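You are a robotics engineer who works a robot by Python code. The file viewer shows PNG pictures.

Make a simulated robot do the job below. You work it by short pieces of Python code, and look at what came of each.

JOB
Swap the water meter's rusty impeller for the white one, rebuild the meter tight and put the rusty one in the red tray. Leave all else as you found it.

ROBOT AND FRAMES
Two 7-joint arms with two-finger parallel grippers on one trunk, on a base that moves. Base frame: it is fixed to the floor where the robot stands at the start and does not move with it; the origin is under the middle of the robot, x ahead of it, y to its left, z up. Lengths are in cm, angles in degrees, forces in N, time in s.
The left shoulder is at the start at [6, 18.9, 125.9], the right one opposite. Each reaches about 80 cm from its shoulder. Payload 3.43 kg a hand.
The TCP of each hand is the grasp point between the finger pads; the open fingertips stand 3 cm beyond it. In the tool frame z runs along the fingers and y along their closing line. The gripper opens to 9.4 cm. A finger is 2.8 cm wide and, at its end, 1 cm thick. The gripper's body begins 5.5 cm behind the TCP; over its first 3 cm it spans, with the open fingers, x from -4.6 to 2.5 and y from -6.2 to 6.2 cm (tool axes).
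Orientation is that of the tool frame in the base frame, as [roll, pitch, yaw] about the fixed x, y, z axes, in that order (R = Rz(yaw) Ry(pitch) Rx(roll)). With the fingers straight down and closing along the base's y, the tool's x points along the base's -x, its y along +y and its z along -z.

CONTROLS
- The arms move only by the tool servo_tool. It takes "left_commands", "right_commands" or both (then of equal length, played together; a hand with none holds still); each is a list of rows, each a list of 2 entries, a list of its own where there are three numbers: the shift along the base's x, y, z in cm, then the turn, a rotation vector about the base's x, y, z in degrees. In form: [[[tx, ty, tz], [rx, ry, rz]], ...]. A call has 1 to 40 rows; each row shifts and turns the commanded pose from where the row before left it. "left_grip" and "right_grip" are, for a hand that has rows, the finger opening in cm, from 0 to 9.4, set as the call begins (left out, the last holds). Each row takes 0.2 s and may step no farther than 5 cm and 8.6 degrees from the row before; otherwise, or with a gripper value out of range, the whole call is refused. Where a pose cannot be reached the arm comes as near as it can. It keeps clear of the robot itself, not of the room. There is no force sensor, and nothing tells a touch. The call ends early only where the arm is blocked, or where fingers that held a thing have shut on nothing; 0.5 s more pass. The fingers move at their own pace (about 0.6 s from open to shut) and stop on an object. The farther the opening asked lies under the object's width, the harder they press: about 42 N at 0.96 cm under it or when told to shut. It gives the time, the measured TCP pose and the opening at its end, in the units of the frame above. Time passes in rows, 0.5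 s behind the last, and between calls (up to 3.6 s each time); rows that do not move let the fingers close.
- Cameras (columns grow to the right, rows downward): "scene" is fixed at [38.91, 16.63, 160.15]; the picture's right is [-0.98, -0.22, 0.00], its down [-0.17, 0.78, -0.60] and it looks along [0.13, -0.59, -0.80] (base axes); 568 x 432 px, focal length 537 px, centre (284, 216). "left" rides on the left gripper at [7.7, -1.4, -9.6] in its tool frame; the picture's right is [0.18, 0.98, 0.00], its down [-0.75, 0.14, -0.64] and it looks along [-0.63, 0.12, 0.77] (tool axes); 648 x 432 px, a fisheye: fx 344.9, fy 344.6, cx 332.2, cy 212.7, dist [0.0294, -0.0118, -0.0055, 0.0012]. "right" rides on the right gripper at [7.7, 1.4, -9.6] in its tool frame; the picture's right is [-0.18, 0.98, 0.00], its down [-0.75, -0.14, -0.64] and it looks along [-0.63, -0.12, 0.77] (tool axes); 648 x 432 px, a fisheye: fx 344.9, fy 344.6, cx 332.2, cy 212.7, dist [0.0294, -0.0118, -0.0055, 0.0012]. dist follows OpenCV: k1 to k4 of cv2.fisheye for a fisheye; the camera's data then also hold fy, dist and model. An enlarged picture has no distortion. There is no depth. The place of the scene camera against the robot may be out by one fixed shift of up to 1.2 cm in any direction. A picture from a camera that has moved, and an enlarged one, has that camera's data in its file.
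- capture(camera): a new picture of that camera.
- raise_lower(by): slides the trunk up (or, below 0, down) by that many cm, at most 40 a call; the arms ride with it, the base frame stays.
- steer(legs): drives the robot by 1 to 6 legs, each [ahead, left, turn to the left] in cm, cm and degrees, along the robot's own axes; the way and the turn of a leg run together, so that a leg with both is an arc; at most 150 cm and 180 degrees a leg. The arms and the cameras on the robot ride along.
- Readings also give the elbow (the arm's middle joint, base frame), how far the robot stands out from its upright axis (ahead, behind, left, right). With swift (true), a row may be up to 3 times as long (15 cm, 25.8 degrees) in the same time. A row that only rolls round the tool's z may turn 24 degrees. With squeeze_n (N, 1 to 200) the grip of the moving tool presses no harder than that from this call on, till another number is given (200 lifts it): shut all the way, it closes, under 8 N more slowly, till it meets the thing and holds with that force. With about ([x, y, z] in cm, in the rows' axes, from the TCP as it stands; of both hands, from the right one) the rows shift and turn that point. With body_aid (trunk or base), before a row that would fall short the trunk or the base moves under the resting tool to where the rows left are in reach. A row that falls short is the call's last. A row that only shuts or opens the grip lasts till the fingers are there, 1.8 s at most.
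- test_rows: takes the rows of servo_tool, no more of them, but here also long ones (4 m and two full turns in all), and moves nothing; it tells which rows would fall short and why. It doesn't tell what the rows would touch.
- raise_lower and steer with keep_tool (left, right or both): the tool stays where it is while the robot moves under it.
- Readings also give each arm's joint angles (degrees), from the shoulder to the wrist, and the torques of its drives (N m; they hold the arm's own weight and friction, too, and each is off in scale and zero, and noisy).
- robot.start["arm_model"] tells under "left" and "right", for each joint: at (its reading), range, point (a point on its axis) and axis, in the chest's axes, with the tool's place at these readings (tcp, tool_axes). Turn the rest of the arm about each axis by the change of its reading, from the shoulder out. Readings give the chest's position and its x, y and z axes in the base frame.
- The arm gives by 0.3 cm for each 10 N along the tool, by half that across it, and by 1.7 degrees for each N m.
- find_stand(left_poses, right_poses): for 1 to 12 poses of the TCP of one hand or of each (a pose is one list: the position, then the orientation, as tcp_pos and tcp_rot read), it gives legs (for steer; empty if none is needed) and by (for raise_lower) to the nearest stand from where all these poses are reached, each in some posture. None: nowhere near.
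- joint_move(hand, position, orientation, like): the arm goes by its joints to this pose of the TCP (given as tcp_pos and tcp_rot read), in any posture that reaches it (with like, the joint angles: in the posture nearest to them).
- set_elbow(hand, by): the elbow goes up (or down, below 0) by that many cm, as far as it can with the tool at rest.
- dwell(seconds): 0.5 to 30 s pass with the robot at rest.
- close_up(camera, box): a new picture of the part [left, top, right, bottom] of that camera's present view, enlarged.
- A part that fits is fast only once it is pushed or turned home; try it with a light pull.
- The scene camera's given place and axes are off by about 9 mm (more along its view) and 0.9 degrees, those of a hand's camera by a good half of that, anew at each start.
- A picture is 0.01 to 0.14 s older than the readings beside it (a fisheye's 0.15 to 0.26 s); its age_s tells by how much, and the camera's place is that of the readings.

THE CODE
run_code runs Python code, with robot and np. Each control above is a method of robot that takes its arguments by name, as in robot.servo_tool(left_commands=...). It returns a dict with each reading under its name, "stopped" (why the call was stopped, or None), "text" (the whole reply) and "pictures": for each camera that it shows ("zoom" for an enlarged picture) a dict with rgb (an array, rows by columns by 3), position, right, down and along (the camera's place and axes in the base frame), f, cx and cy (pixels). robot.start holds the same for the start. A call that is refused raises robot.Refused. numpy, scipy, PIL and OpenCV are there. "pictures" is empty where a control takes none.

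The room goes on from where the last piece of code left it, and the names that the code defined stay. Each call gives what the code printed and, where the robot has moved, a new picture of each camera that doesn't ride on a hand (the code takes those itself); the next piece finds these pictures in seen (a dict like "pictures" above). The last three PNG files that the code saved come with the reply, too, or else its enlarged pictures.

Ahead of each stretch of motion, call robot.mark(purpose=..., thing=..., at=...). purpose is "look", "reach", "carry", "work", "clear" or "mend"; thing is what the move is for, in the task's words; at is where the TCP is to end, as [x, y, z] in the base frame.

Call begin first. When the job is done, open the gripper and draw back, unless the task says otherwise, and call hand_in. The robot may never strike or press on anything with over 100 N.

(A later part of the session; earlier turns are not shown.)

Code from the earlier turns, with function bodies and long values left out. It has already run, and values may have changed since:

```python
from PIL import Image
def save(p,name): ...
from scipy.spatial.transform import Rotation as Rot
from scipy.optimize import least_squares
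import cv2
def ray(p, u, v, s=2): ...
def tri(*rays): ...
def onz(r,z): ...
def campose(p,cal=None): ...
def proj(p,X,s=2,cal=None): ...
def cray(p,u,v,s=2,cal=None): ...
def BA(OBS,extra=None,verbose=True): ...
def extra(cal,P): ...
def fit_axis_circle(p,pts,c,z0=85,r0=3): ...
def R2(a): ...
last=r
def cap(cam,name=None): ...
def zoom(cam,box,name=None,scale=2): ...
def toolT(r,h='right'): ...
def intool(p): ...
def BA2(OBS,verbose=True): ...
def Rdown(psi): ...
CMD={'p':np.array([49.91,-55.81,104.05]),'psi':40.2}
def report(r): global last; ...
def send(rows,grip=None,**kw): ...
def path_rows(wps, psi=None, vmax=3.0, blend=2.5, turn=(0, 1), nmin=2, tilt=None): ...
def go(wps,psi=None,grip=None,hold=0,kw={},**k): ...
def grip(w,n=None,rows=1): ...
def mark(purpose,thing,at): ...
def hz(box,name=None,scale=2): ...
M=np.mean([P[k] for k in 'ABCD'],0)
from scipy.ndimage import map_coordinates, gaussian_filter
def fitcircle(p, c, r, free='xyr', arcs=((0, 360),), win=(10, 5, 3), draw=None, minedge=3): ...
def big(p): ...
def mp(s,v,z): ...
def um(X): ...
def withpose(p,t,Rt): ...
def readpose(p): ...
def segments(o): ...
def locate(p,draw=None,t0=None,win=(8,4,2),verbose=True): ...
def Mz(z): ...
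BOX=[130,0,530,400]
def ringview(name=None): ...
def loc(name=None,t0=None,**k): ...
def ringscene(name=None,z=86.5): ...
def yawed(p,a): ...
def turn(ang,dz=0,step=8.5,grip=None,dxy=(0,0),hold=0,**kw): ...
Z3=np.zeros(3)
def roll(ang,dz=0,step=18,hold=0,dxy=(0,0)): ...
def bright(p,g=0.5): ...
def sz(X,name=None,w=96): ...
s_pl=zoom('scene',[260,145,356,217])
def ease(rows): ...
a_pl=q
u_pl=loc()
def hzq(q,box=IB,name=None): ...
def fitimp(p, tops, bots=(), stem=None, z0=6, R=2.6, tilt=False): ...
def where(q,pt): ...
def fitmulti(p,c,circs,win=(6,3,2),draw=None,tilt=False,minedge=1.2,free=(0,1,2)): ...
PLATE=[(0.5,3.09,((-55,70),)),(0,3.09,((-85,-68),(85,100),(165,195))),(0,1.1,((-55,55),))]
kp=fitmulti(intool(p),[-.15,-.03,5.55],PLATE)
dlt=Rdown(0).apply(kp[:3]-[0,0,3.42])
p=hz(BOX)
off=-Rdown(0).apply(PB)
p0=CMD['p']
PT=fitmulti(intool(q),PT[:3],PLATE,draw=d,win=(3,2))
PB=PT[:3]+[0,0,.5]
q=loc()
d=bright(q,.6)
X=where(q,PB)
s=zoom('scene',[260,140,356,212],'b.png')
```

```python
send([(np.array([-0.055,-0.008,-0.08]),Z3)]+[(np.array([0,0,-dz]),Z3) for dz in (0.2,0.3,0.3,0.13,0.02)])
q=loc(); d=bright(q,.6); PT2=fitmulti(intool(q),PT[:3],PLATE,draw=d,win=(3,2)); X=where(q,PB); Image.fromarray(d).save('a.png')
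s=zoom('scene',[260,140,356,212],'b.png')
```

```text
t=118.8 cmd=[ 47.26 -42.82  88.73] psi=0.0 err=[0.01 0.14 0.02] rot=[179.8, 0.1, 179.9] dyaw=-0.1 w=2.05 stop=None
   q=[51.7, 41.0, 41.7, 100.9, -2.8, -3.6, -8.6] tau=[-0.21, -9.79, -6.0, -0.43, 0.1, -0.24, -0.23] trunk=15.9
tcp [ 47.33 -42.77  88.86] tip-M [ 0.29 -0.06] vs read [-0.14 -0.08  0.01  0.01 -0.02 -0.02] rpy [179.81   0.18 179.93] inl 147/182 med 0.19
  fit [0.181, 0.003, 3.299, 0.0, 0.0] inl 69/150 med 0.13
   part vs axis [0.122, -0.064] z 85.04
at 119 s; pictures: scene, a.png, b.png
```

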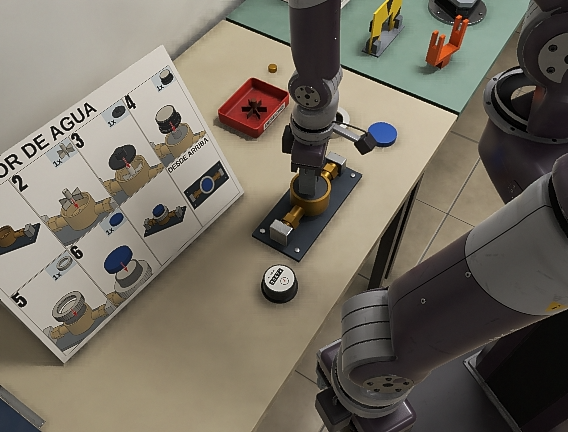

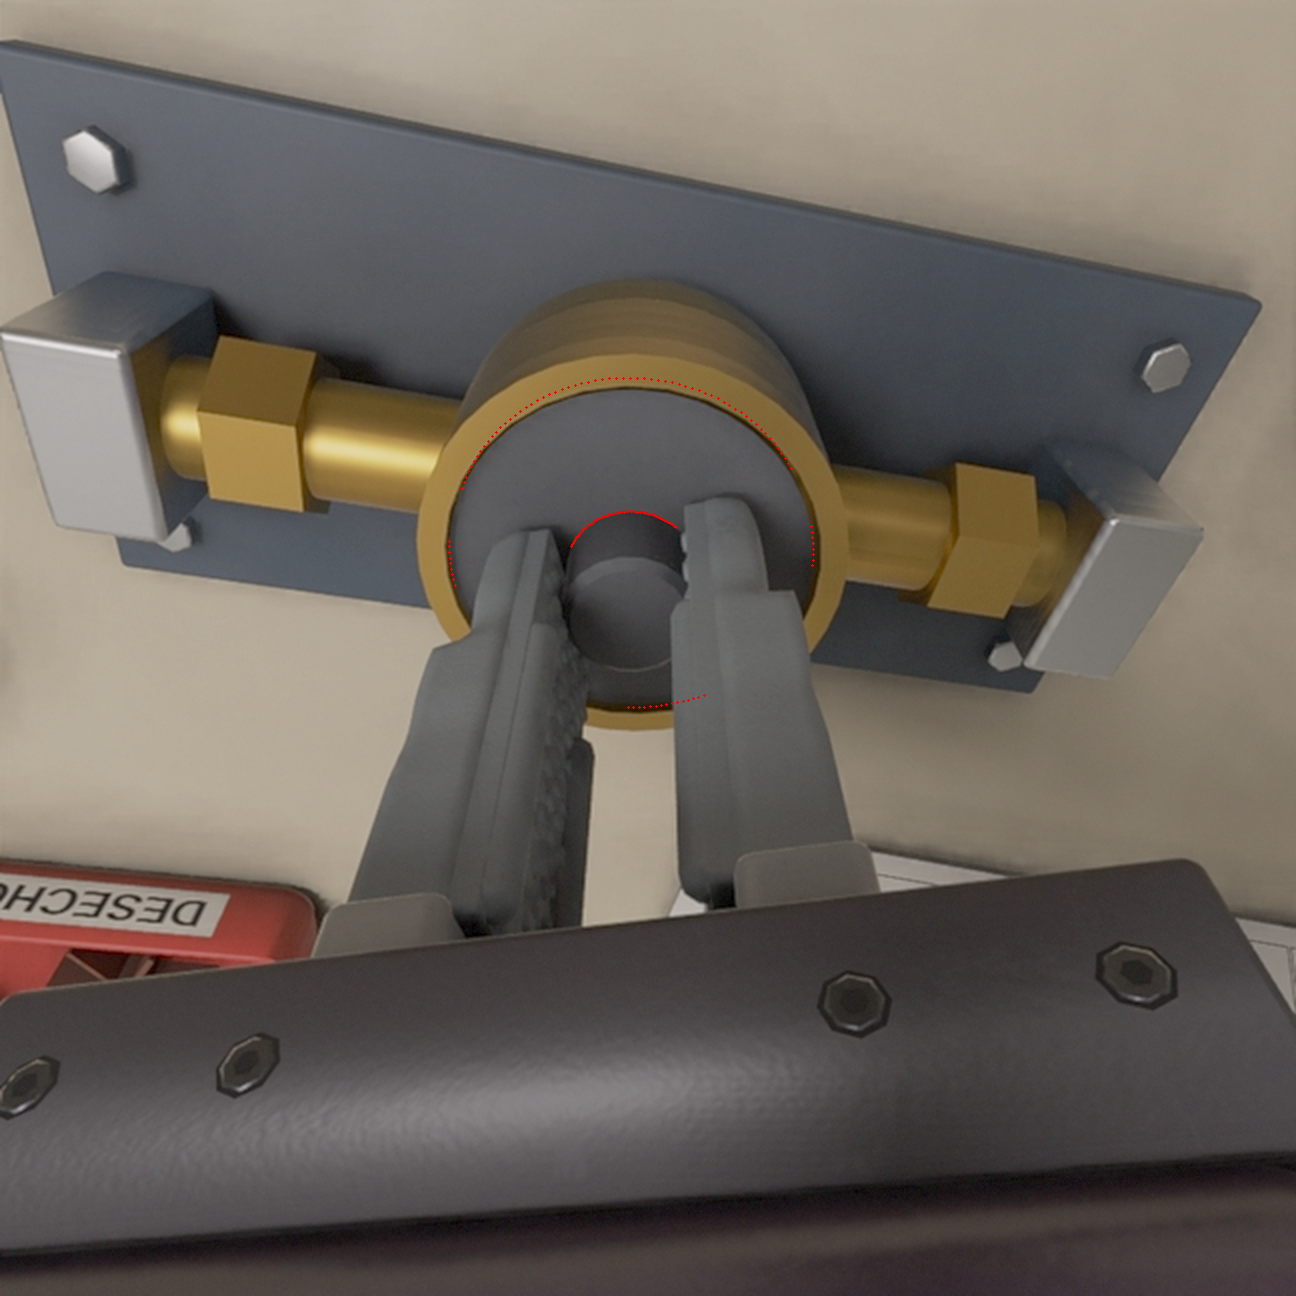

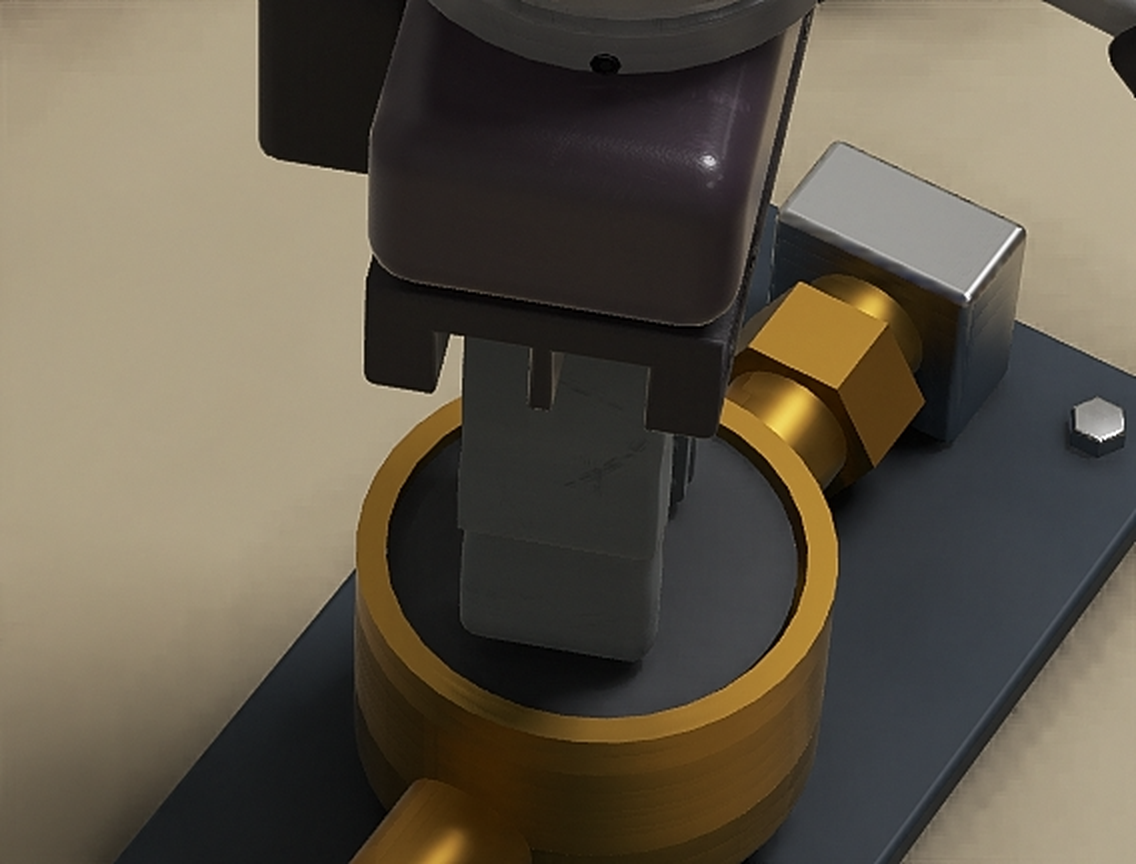

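```python
CMD['p']=q['tcp']-[0.04,0,0.05]
send([(np.array([-0.08,0.055,0.0]),Z3),(np.array([0,0,-0.08]),Z3)])
q=loc(); X=where(q,PB)
mark('clear',"water meter's black plate",Mz(92))
grip(3.2)
p0=CMD['p']
RG=np.array([48.72,-25.02,84.5])
mark('reach',"water meter's register",RG)
send(ease(path_rows([[p0[0],p0[1],93.5],[RG[0],RG[1],92],[RG[0],RG[1],87.2]],None,blend=3)),6.8)
p=hz(BOX); d=bright(p,.8); print(readpose(p)[0])
DIAL=[(0,2.39,((0,360),))]
kp=fitmulti(intool(p),[0,0,4.1],DIAL,draw=d,win=(8,4,2))
Image.fromarray(d).save('a.png')
s_pl2=zoom('scene',[260,145,356,217]); Image.fromarray(bright(s_pl2,.6)).save('b.png')
for s in (s_pl,s_pl2): print(fitcircle(s,Mz(87.13),0.95,'xy',win=(4,3,2),minedge=1.5))
```

```text
t=119.2 cmd=[ 47.21 -42.71  88.73] psi=0.0 err=[0.05 0.03 0.02] rot=[179.8, 0.1, 179.9] dyaw=-0.1 w=2.05 stop=None
   q=[51.6, 40.9, 41.7, 100.9, -2.6, -3.7, -8.7] tau=[-1.33, -10.5, -4.88, 0.04, -0.01, -0.13, -0.2] trunk=15.9
tcp [ 47.31 -42.8   88.85] tip-M [ 0.27 -0.1 ] vs read [-0.15 -0.12  0.    0.   -0.02 -0.01] rpy [179.82   0.2  179.93] inl 148/182 med 0.15
   part vs axis [0.098, -0.1] z 85.03
t=119.9 cmd=[ 47.21 -42.71  88.73] psi=0.0 err=[-0.05 -0.17 -0.25] rot=[179.8, 0.0, 179.9] dyaw=-0.1 w=3.12 stop=None
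   q=[51.6, 41.3, 41.9, 100.7, -2.5, -3.9, -8.8] tau=[-0.36, -11.64, -6.13, -0.28, 0.09, -0.29, -0.21] trunk=15.9
t=121.1 cmd=[ 48.72 -25.02  87.2 ] psi=0.0 err=[ -1.66 -17.75   1.31] rot=[179.5, -0.9, -179.6] dyaw=0.4 w=3.72 stop=stopped in row 3 (right hand): the arm was blocked; the commanded pose is now the measured one
   q=[51.5, 41.8, 40.5, 101.5, -5.1, -3.0, -6.5] tau=[-1.52, -12.22, -4.82, 0.06, 0.29, 0.26, -0.51] trunk=15.9
[ 47.14 -42.65  88.81]
  fit [0.318, 0.001, 3.894, 0.0, 0.0] inl 43/180 med 0.79
(array([ 47.03, -42.69,  87.13,   0.95]), 'inl 159/180 med 0.21')
(array([ 47.05, -42.69,  87.13,   0.95]), 'inl 24/180 med 0.56')
at 121 s; pictures: scene, a.png, b.png
```

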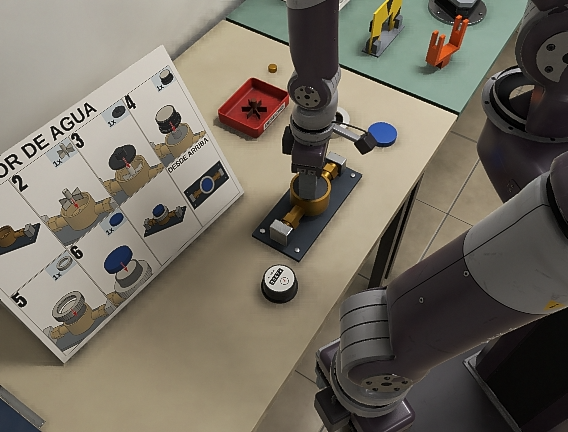

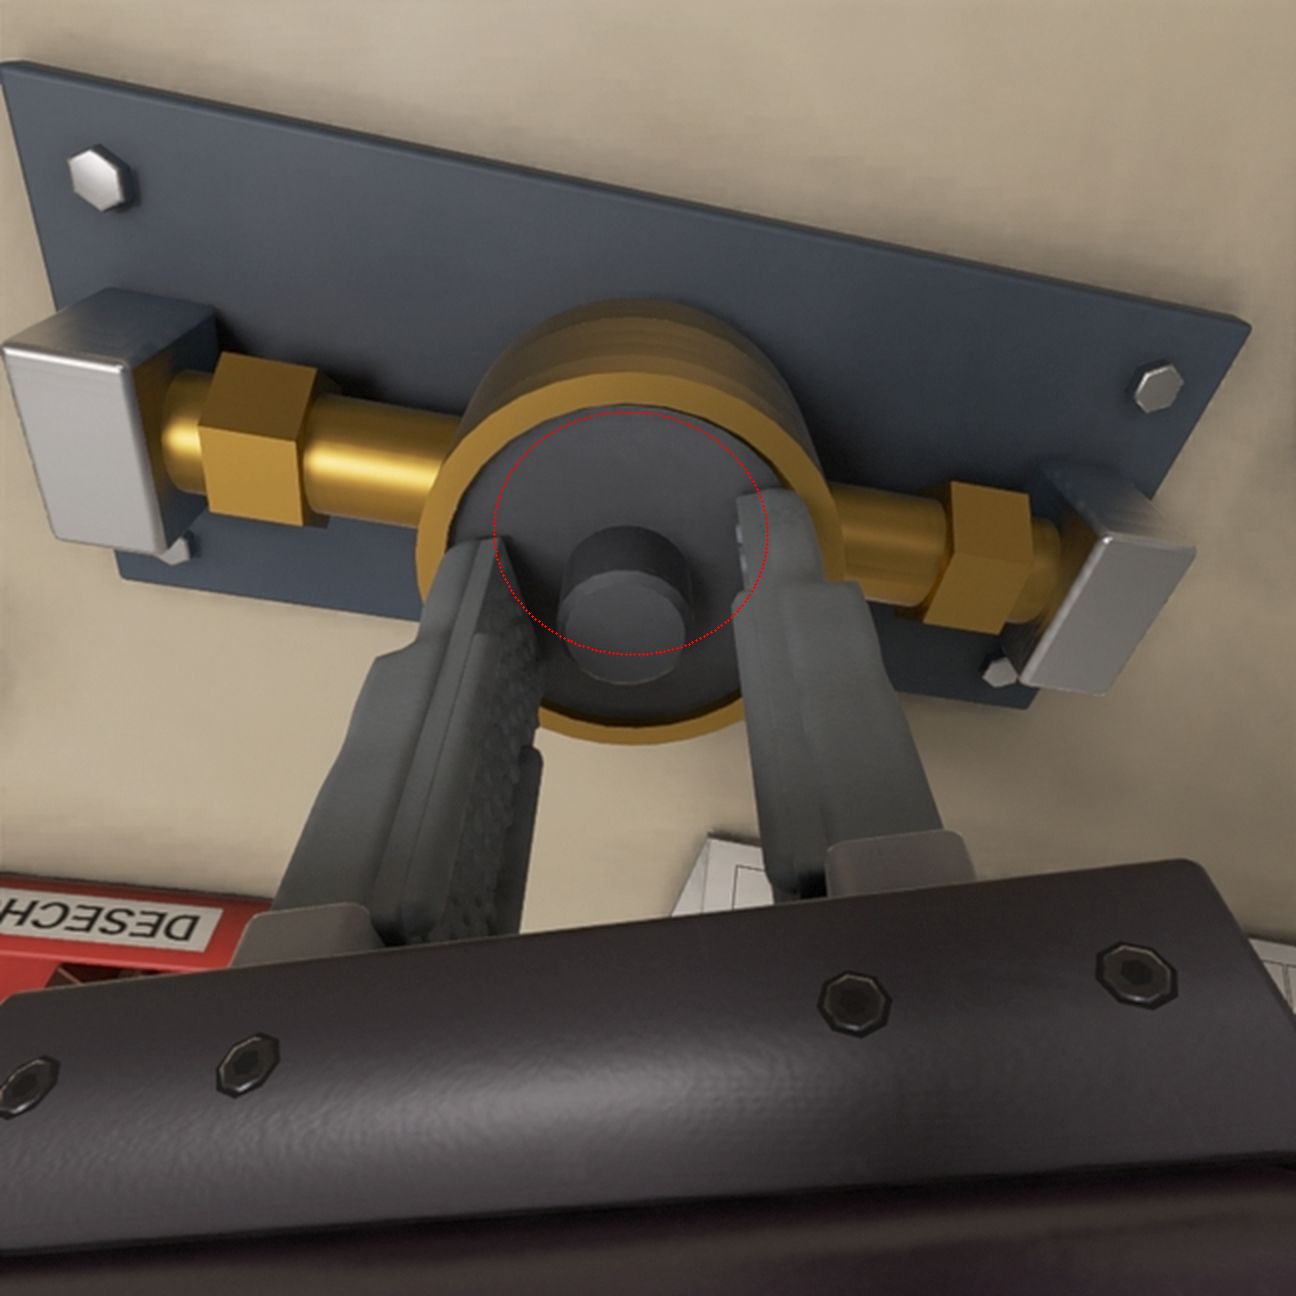

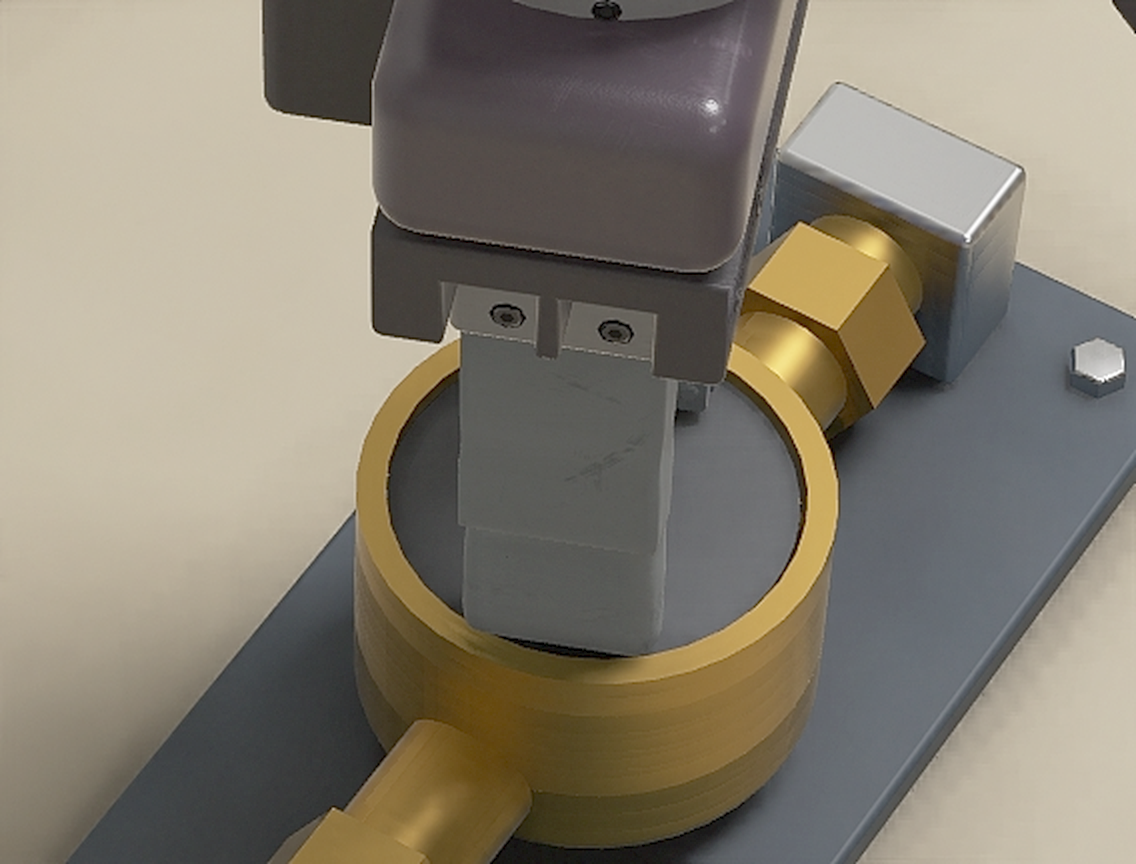

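```python
print(last['text'][:400])
CMD['p']=np.array([47.1,-42.72,88.65]); CMD['psi']=0.4
mark('mend',"water meter's black plate",Mz(92.5))
send([(Z3,Z3),(Z3,Z3),(np.array([0,0,.4]),Z3),(np.array([0,0,1.0]),Z3),(np.array([0,0,1.4]),Z3),(np.array([0,0,1.0]),Z3)],3.0)
q=loc('a.png')
s_pl2=zoom('scene',[260,145,356,217]); Image.fromarray(bright(s_pl2,.6)).save('b.png')
print(fitcircle(q,Mz(85.52),1.1,'xy',((115,245),),win=(4,3,2),minedge=1)[0][:3]-M, fitcircle(a_pl,Mz(85.52),1.1,'xy',((115,245),),win=(4,3,2),minedge=1)[0][:3]-M)
for s in (s_pl,s_pl2): print(fitcircle(s,Mz(85.52),1.1,'xy',((25,165),),win=(4,3,2),minedge=1)[0][:3]-M, fitcircle(s,Mz(85.85),3.58,'xy',((90,200),),win=(4,3,2))[0][:3]-M)
```

```text
time_s: 121.1
left_tcp_pos: [35.12, -0.96, 100.49]
left_tcp_rot: [179.9, -0.1, -139.9]
left_width: 9.39
left_joint angles: [-29.7, 34.1, 29.0, 88.6, 0.0, 28.3, 29.6]
left_joint torques: [-0.09, -12.75, -9.61, -2.6, 0.05, -0.02, -0.02]
left_elbow: [18.81, -3.5, 143.44]
right_tcp_pos: [47.06, -42.77, 88.51]
right_tcp_rot: [179.5, -0.9, -179.6]
right_width: 3.72
right_joint angles: [51.5, 41.8, 40.5,
t=122.9 cmd=[ 47.1  -42.72  92.45] psi=0.4 err=[-0.14  0.17  0.11] rot=[179.6, -0.9, -179.6] dyaw=0.0 w=2.98 stop=None
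   q=[51.1, 38.3, 32.9, 110.9, -9.2, -1.3, -2.0] tau=[-1.08, -10.99, -6.29, -1.1, -0.13, -0.19, -0.1] trunk=15.9
tcp [ 47.08 -42.55  92.1 ] tip-M [-0.01  0.17] vs read [-0.1  -0.1  -0.62 -0.01 -0.03 -0.03] rpy [ 179.51   -0.8  -179.71] inl 180/224 med 0.16
[ 0.1  -0.1   4.32] [0.03 0.03 4.32]
[-0.01 -0.    4.32] [-0.02 -0.01  4.65]
[ 0.06 -0.12  4.32] [-0.02 -0.01  4.65]
at 123 s; pictures: scene, a.png, b.png
```

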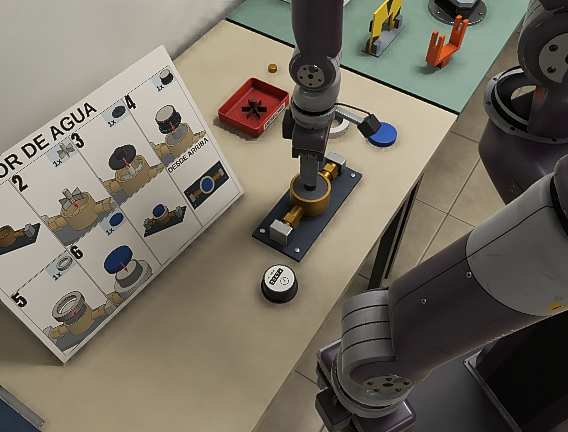

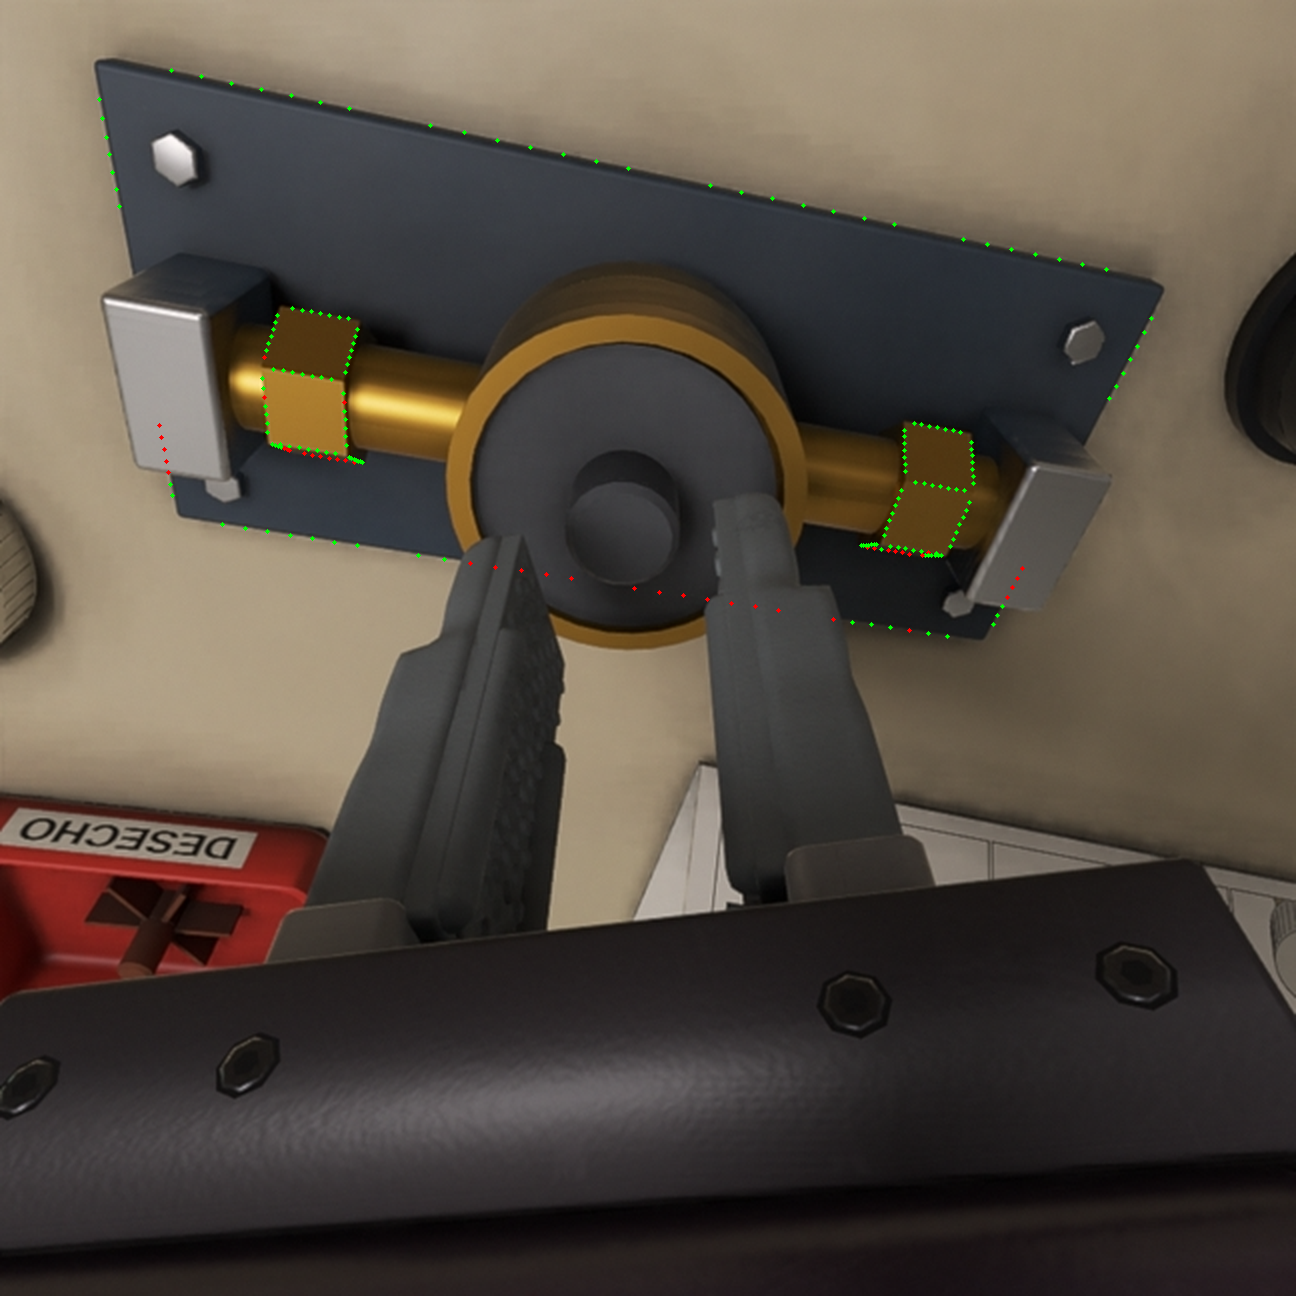

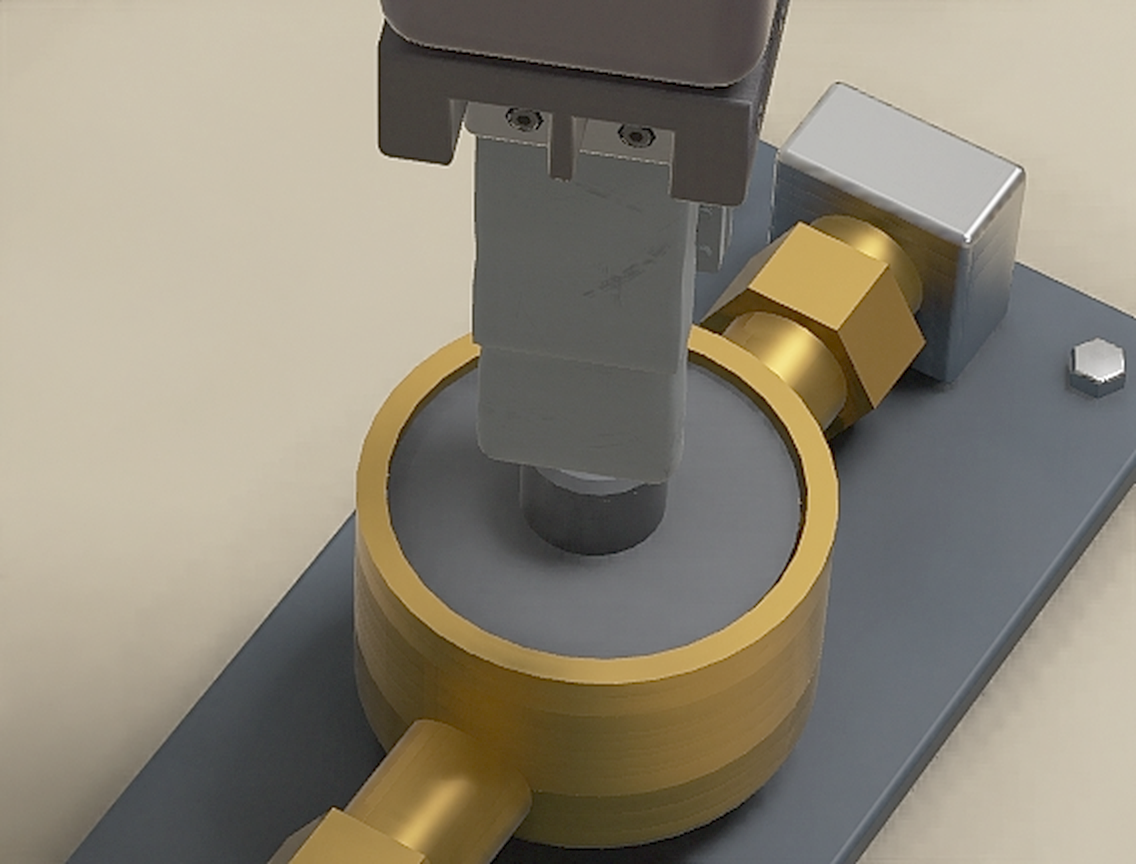

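```python
CMD['p']=np.array([47.05,-42.55,92.62])
tl=(Rdown(0.35)*Rot.from_euler('xyz',[179.55,-0.85,-179.65],degrees=True).inv()).as_rotvec(degrees=True); print(tl)
CMD['psi']=0.35
mark('reach',"water meter's register",RG)
send(ease(path_rows([[RG[0],RG[1],92.5],[RG[0],RG[1],87.2]],0,blend=4,tilt=tl)),6.8)
p=hz(BOX); d=bright(p,.8); print(readpose(p)[0])
kp=fitmulti(intool(p),[0,0,4.1],DIAL,draw=d,win=(8,4,2))
Image.fromarray(d).save('a.png')
s_pl2=zoom('scene',[260,145,356,217]); Image.fromarray(bright(s_pl2,.6)).save('b.png')
for s in (s_pl,s_pl2): print(fitcircle(s,Mz(87.13),0.95,'xy',win=(5,3,2),minedge=1.5))
```

```text
[-0.44 -0.85  0.  ]
t=125.4 cmd=[ 48.72 -25.02  87.2 ] psi=0.0 err=[-0.02 -0.06 -0.09] rot=[-179.8, -0.3, -179.7] dyaw=0.3 w=6.81 stop=None
   q=[17.7, 47.2, 37.3, 94.4, -1.6, 1.4, 23.9] tau=[-0.53, -12.57, -7.16, -0.82, 0.02, -0.31, -0.22] trunk=15.8
[ 48.64 -24.93  86.94]
  fit [-0.085, 0.12, 4.04, 0.0, 0.0] inl 180/180 med 0.08
(array([ 47.03, -42.69,  87.13,   0.95]), 'inl 159/180 med 0.20')
(array([ 47.11, -42.81,  87.13,   0.95]), 'inl 150/180 med 0.25')
at 125 s; pictures: scene, a.png, b.png
```

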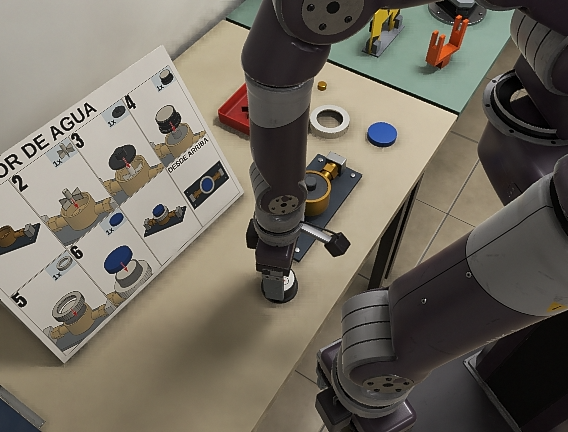

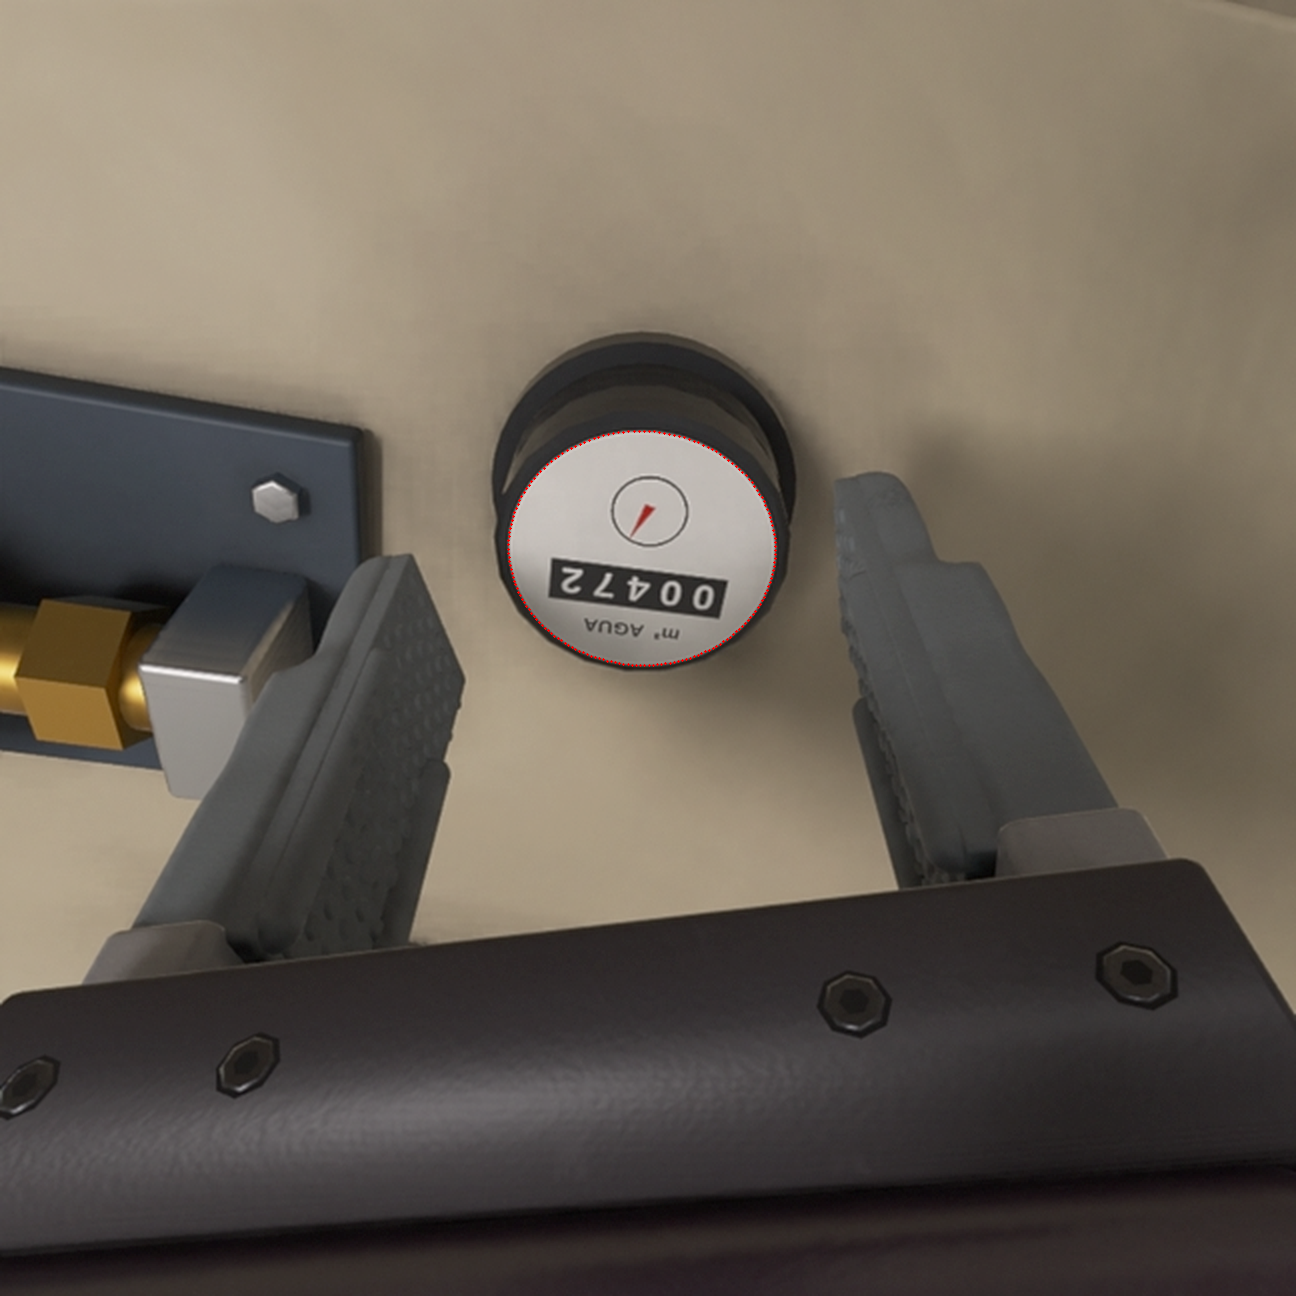

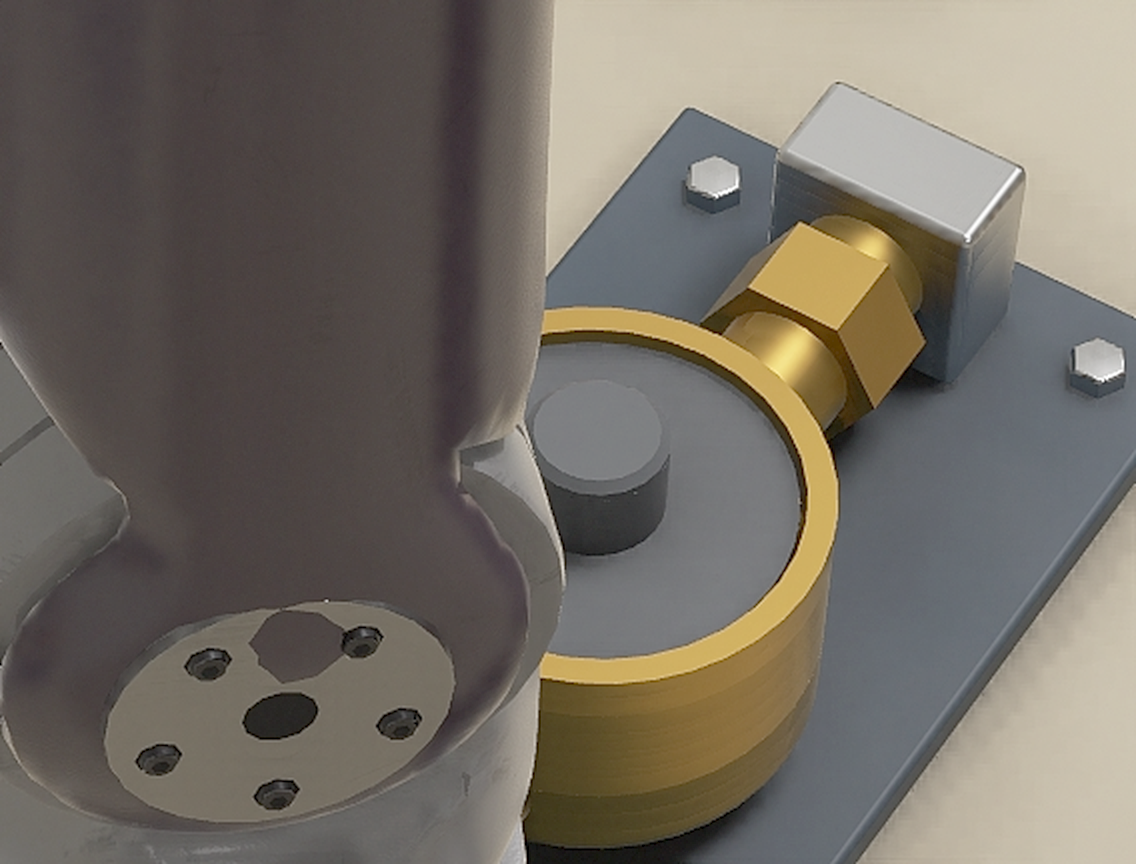

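```python
tl=(Rdown(0.3)*Rot.from_euler('xyz',[-179.87,-0.22,-179.7],degrees=True).inv()).as_rotvec(degrees=True)
go([CMD['p']+Rdown(0).apply(kp[:3]-[0,0,1.41])],vmax=1.2,tilt=tl)
grip(0,25)
DIAL2=[(0,2.39,((-80,70),(125,280)))]
p=hz(BOX); DT=fitmulti(intool(p),[0,0,1.41],DIAL2,win=(8,4,2))
RBt=DT[:3]+[0,0,3.06]; off=-Rdown(0).apply(RBt); p0=CMD['p']
mark('carry',"water meter's register",Mz(85.52)+off)
send(ease(path_rows([[p0[0],p0[1],94],Mz(90.7)+off,Mz(87.5)+off],None,blend=3,vmax=3)))
q=loc(); d=bright(q,.6); DT=fitmulti(intool(q),DT[:3],DIAL2,draw=d,win=(3,2)); RBt=DT[:3]+[0,0,3.06]; X=where(q,RBt)
print(fitcircle(intool(q),RBt,3.05,'xy',((-50,60),),win=(4,3,2),draw=d,minedge=1.5)); Image.fromarray(d).save('a.png')
s=zoom('scene',[260,140,356,212],'b.png'); print(fitcircle(s,X+[0,0,3.06],2.39,'xy',((140,220),(-15,15)),win=(5,3,2))[0][:3]-M)
```

```text
t=126.5 cmd=[ 48.81 -24.9   84.57] psi=0.0 err=[-0.05  0.04 -0.21] rot=[-180.0, 0.0, 180.0] dyaw=0.0 w=6.81 stop=None
   q=[17.5, 51.1, 39.5, 89.4, -3.3, 0.0, 25.8] tau=[-0.86, -13.34, -6.54, -0.69, 0.05, -0.38, -0.15] trunk=16.1
t=127.7 cmd=[ 48.81 -24.9   84.57] psi=0.0 err=[-0.02  0.01 -0.21] rot=[179.9, 0.1, -180.0] dyaw=0.0 w=5.22 stop=None
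   q=[17.6, 51.1, 39.5, 89.5, -3.0, -0.3, 25.5] tau=[-0.88, -12.3, -6.58, -1.49, -0.01, -0.16, -0.14] trunk=16.1
  fit [-0.054, 0.011, 1.392, 0.0, 0.0] inl 136/153 med 0.05
t=130.9 cmd=[ 46.99 -42.71  91.95] psi=0.0 err=[-0.15 -0.05 -0.13] rot=[180.0, 0.2, -180.0] dyaw=0.0 w=5.22 stop=None
   q=[51.6, 31.5, 46.1, 102.5, -11.8, -0.4, 0.3] tau=[-0.8, -10.6, -6.99, -1.18, -0.04, -0.26, -0.14] trunk=16.1
tcp [ 46.9  -42.71  91.88] tip-M [-0.13 -0.01] vs read [-0.12  0.02  0.07 -0.01 -0.03 -0.  ] rpy [ 179.89    0.28 -179.93] inl 179/224 med 0.17
  fit [-0.057, 0.009, 1.394, 0.0, 0.0] inl 126/153 med 0.05
   part vs axis [-0.064, -0.002] z 87.43
(array([-0.07,  0.01,  4.45,  3.05]), 'inl 50/55 med 0.07')
[-0.07 -0.03  9.29]
at 131 s; pictures: scene, a.png, b.png
```

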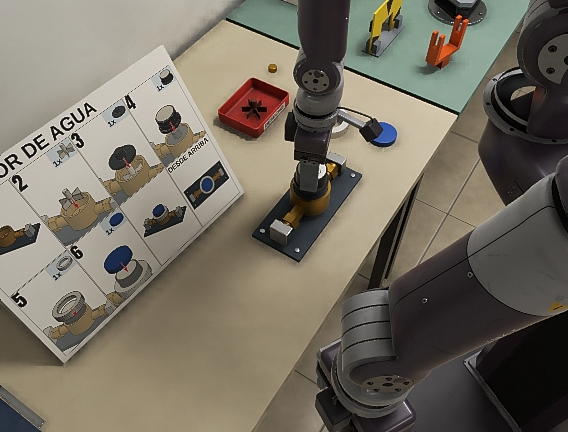

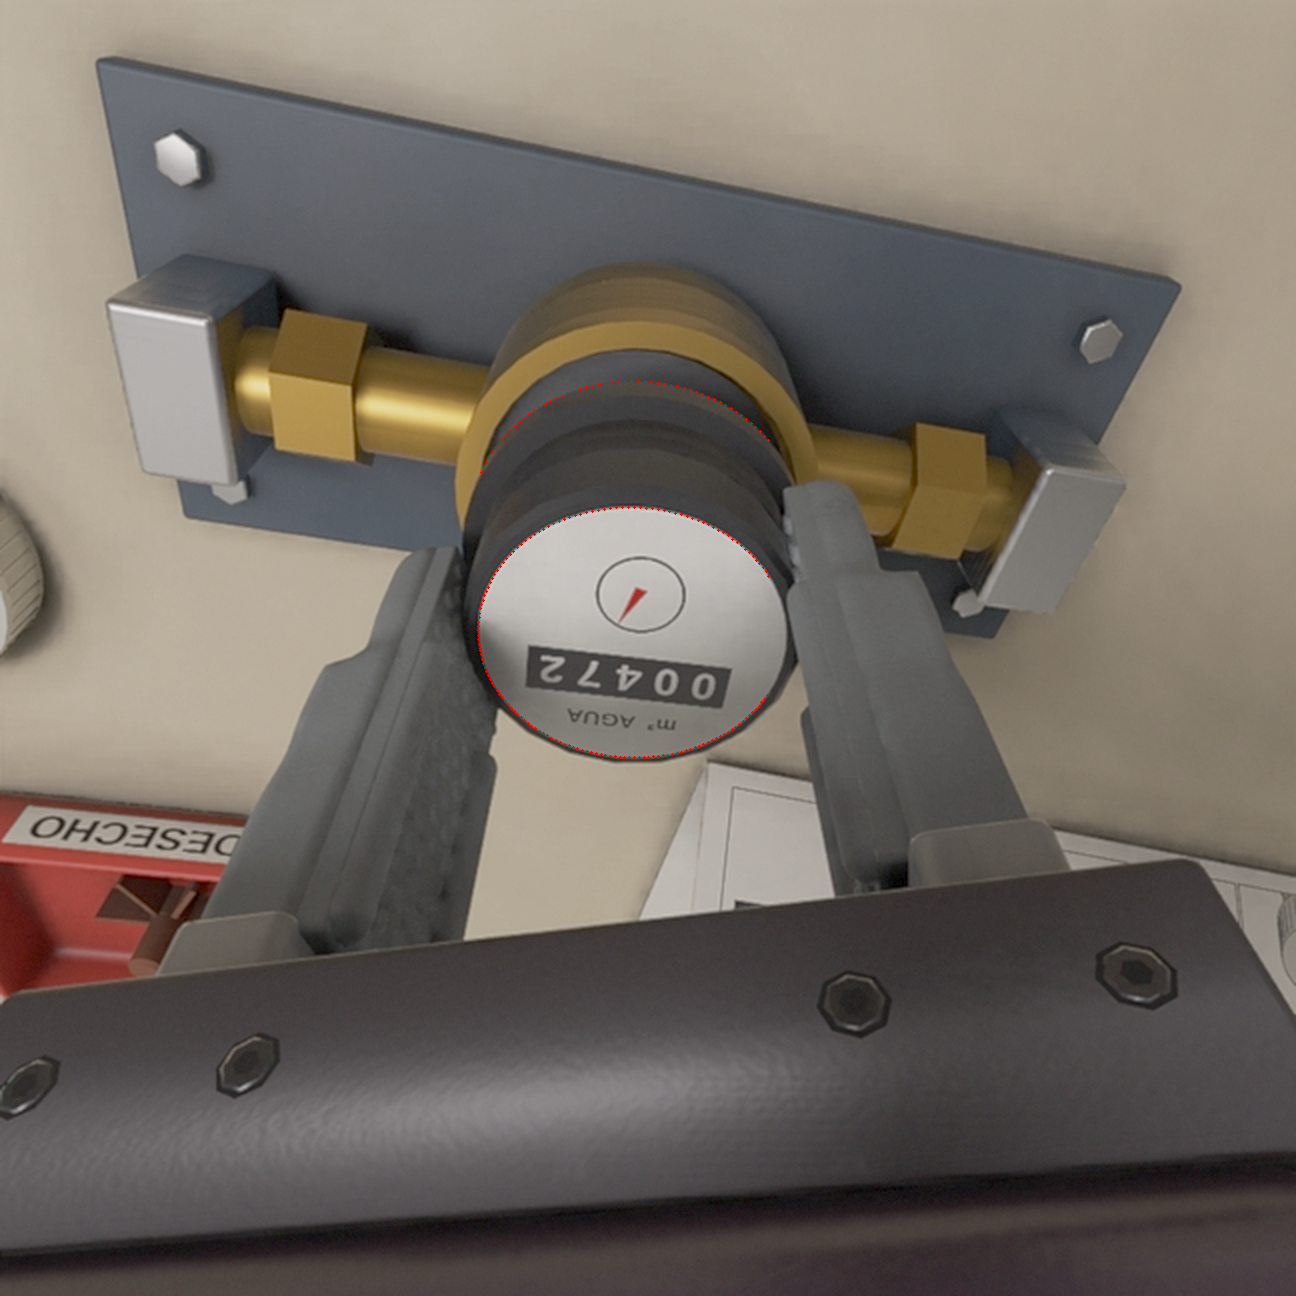

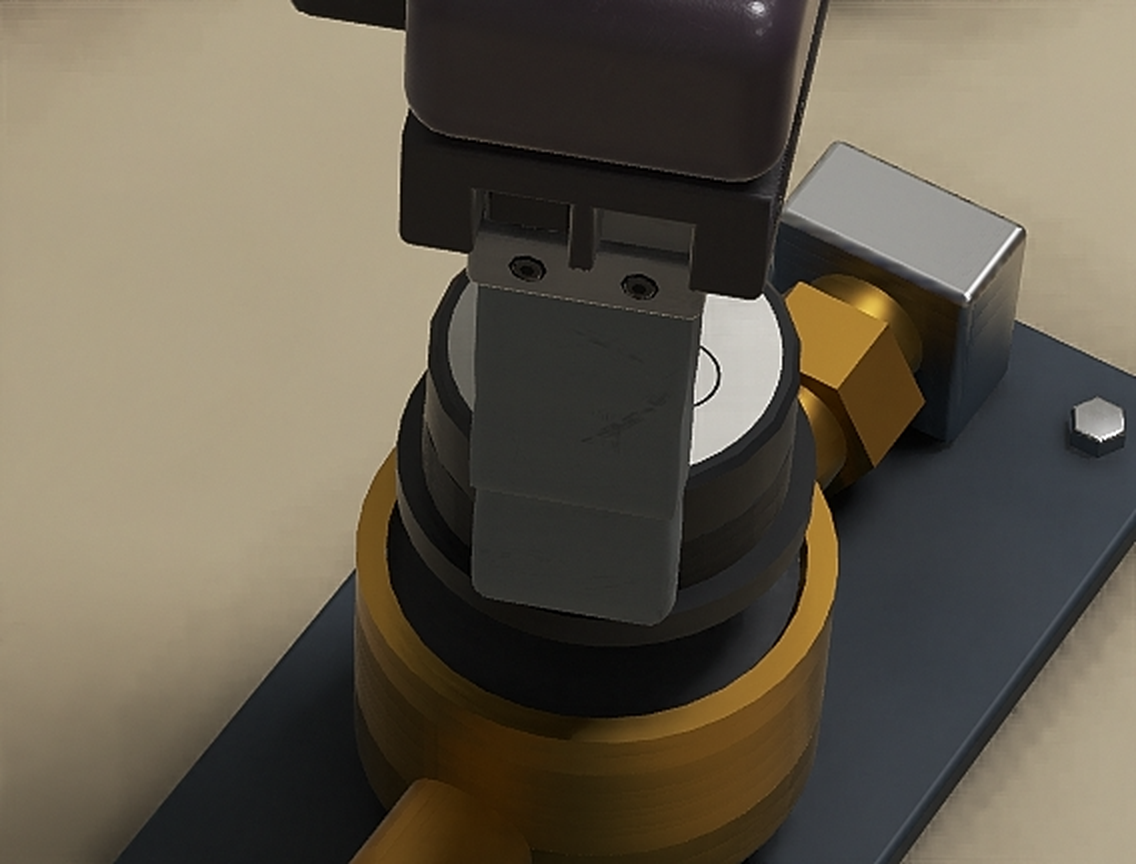

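```python
send([(np.array([0.08,-0.035,-0.2]),Z3)]+[(np.array([0,0,-dz]),Z3) for dz in (0.35,0.4,0.3,0.1,0.02)])
q=loc(); fitmulti(intool(q),DT[:3],DIAL2,win=(3,2)); X=where(q,RBt)
if np.linalg.norm((X-M)[:2])<0.14 and X[2]<86.2:
    dz=X[2]-85.52+0.06; c=(M-X)*[.7,.7,0]
    send([(c+[0,0,-.15*dz],Z3)]+[(np.array([0,0,-k*dz]),Z3) for k in (0.35,0.35,0.12,0.03)])
    q=loc('a.png'); fitmulti(intool(q),DT[:3],DIAL2,win=(3,2)); X=where(q,RBt)
s=zoom('scene',[260,140,356,212],'b.png'); print(fitcircle(s,X+[0,0,3.06],2.39,'xy',((140,220),(-15,15)),win=(5,3,2))[0][:3]-M)
```

```text
t=132.3 cmd=[ 47.07 -42.74  90.58] psi=0.0 err=[-0.1   0.09 -0.21] rot=[179.9, 0.2, -180.0] dyaw=0.0 w=5.22 stop=None
   q=[51.5, 32.0, 50.1, 98.1, -11.3, -0.5, -0.1] tau=[-0.65, -11.02, -7.26, -0.83, 0.0, -0.43, -0.17] trunk=15.9
tcp [ 47.08 -42.73  90.57] tip-M [ 0.05 -0.03] vs read [ 0.14 -0.15  0.03  0.   -0.02 -0.02] rpy [ 179.91    0.28 -179.91] inl 144/182 med 0.17
  fit [-0.057, 0.009, 1.394, 0.0, 0.0] inl 124/153 med 0.03
   part vs axis [0.113, -0.016] z 86.12
t=133.6 cmd=[ 47.   -42.73  89.92] psi=0.0 err=[ 0.07 -0.12 -0.1 ] rot=[180.0, 0.1, -180.0] dyaw=0.0 w=5.22 stop=None
   q=[51.4, 32.0, 52.2, 95.6, -11.0, 0.1, -0.3] tau=[-1.26, -9.81, -6.21, -0.99, -0.1, -0.39, -0.15] trunk=15.9
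tcp [ 47.   -42.73  89.96] tip-M [-0.03 -0.04] vs read [-0.06 -0.06  0.06  0.01 -0.02 -0.05] rpy [ 179.92    0.21 -179.89] inl 145/182 med 0.20
  fit [-0.067, 0.008, 1.403, 0.0, 0.0] inl 112/153 med 0.05
   part vs axis [0.03, -0.024] z 85.5
[ 0.06 -0.01  7.36]
at 134 s; pictures: scene, a.png, b.png
```

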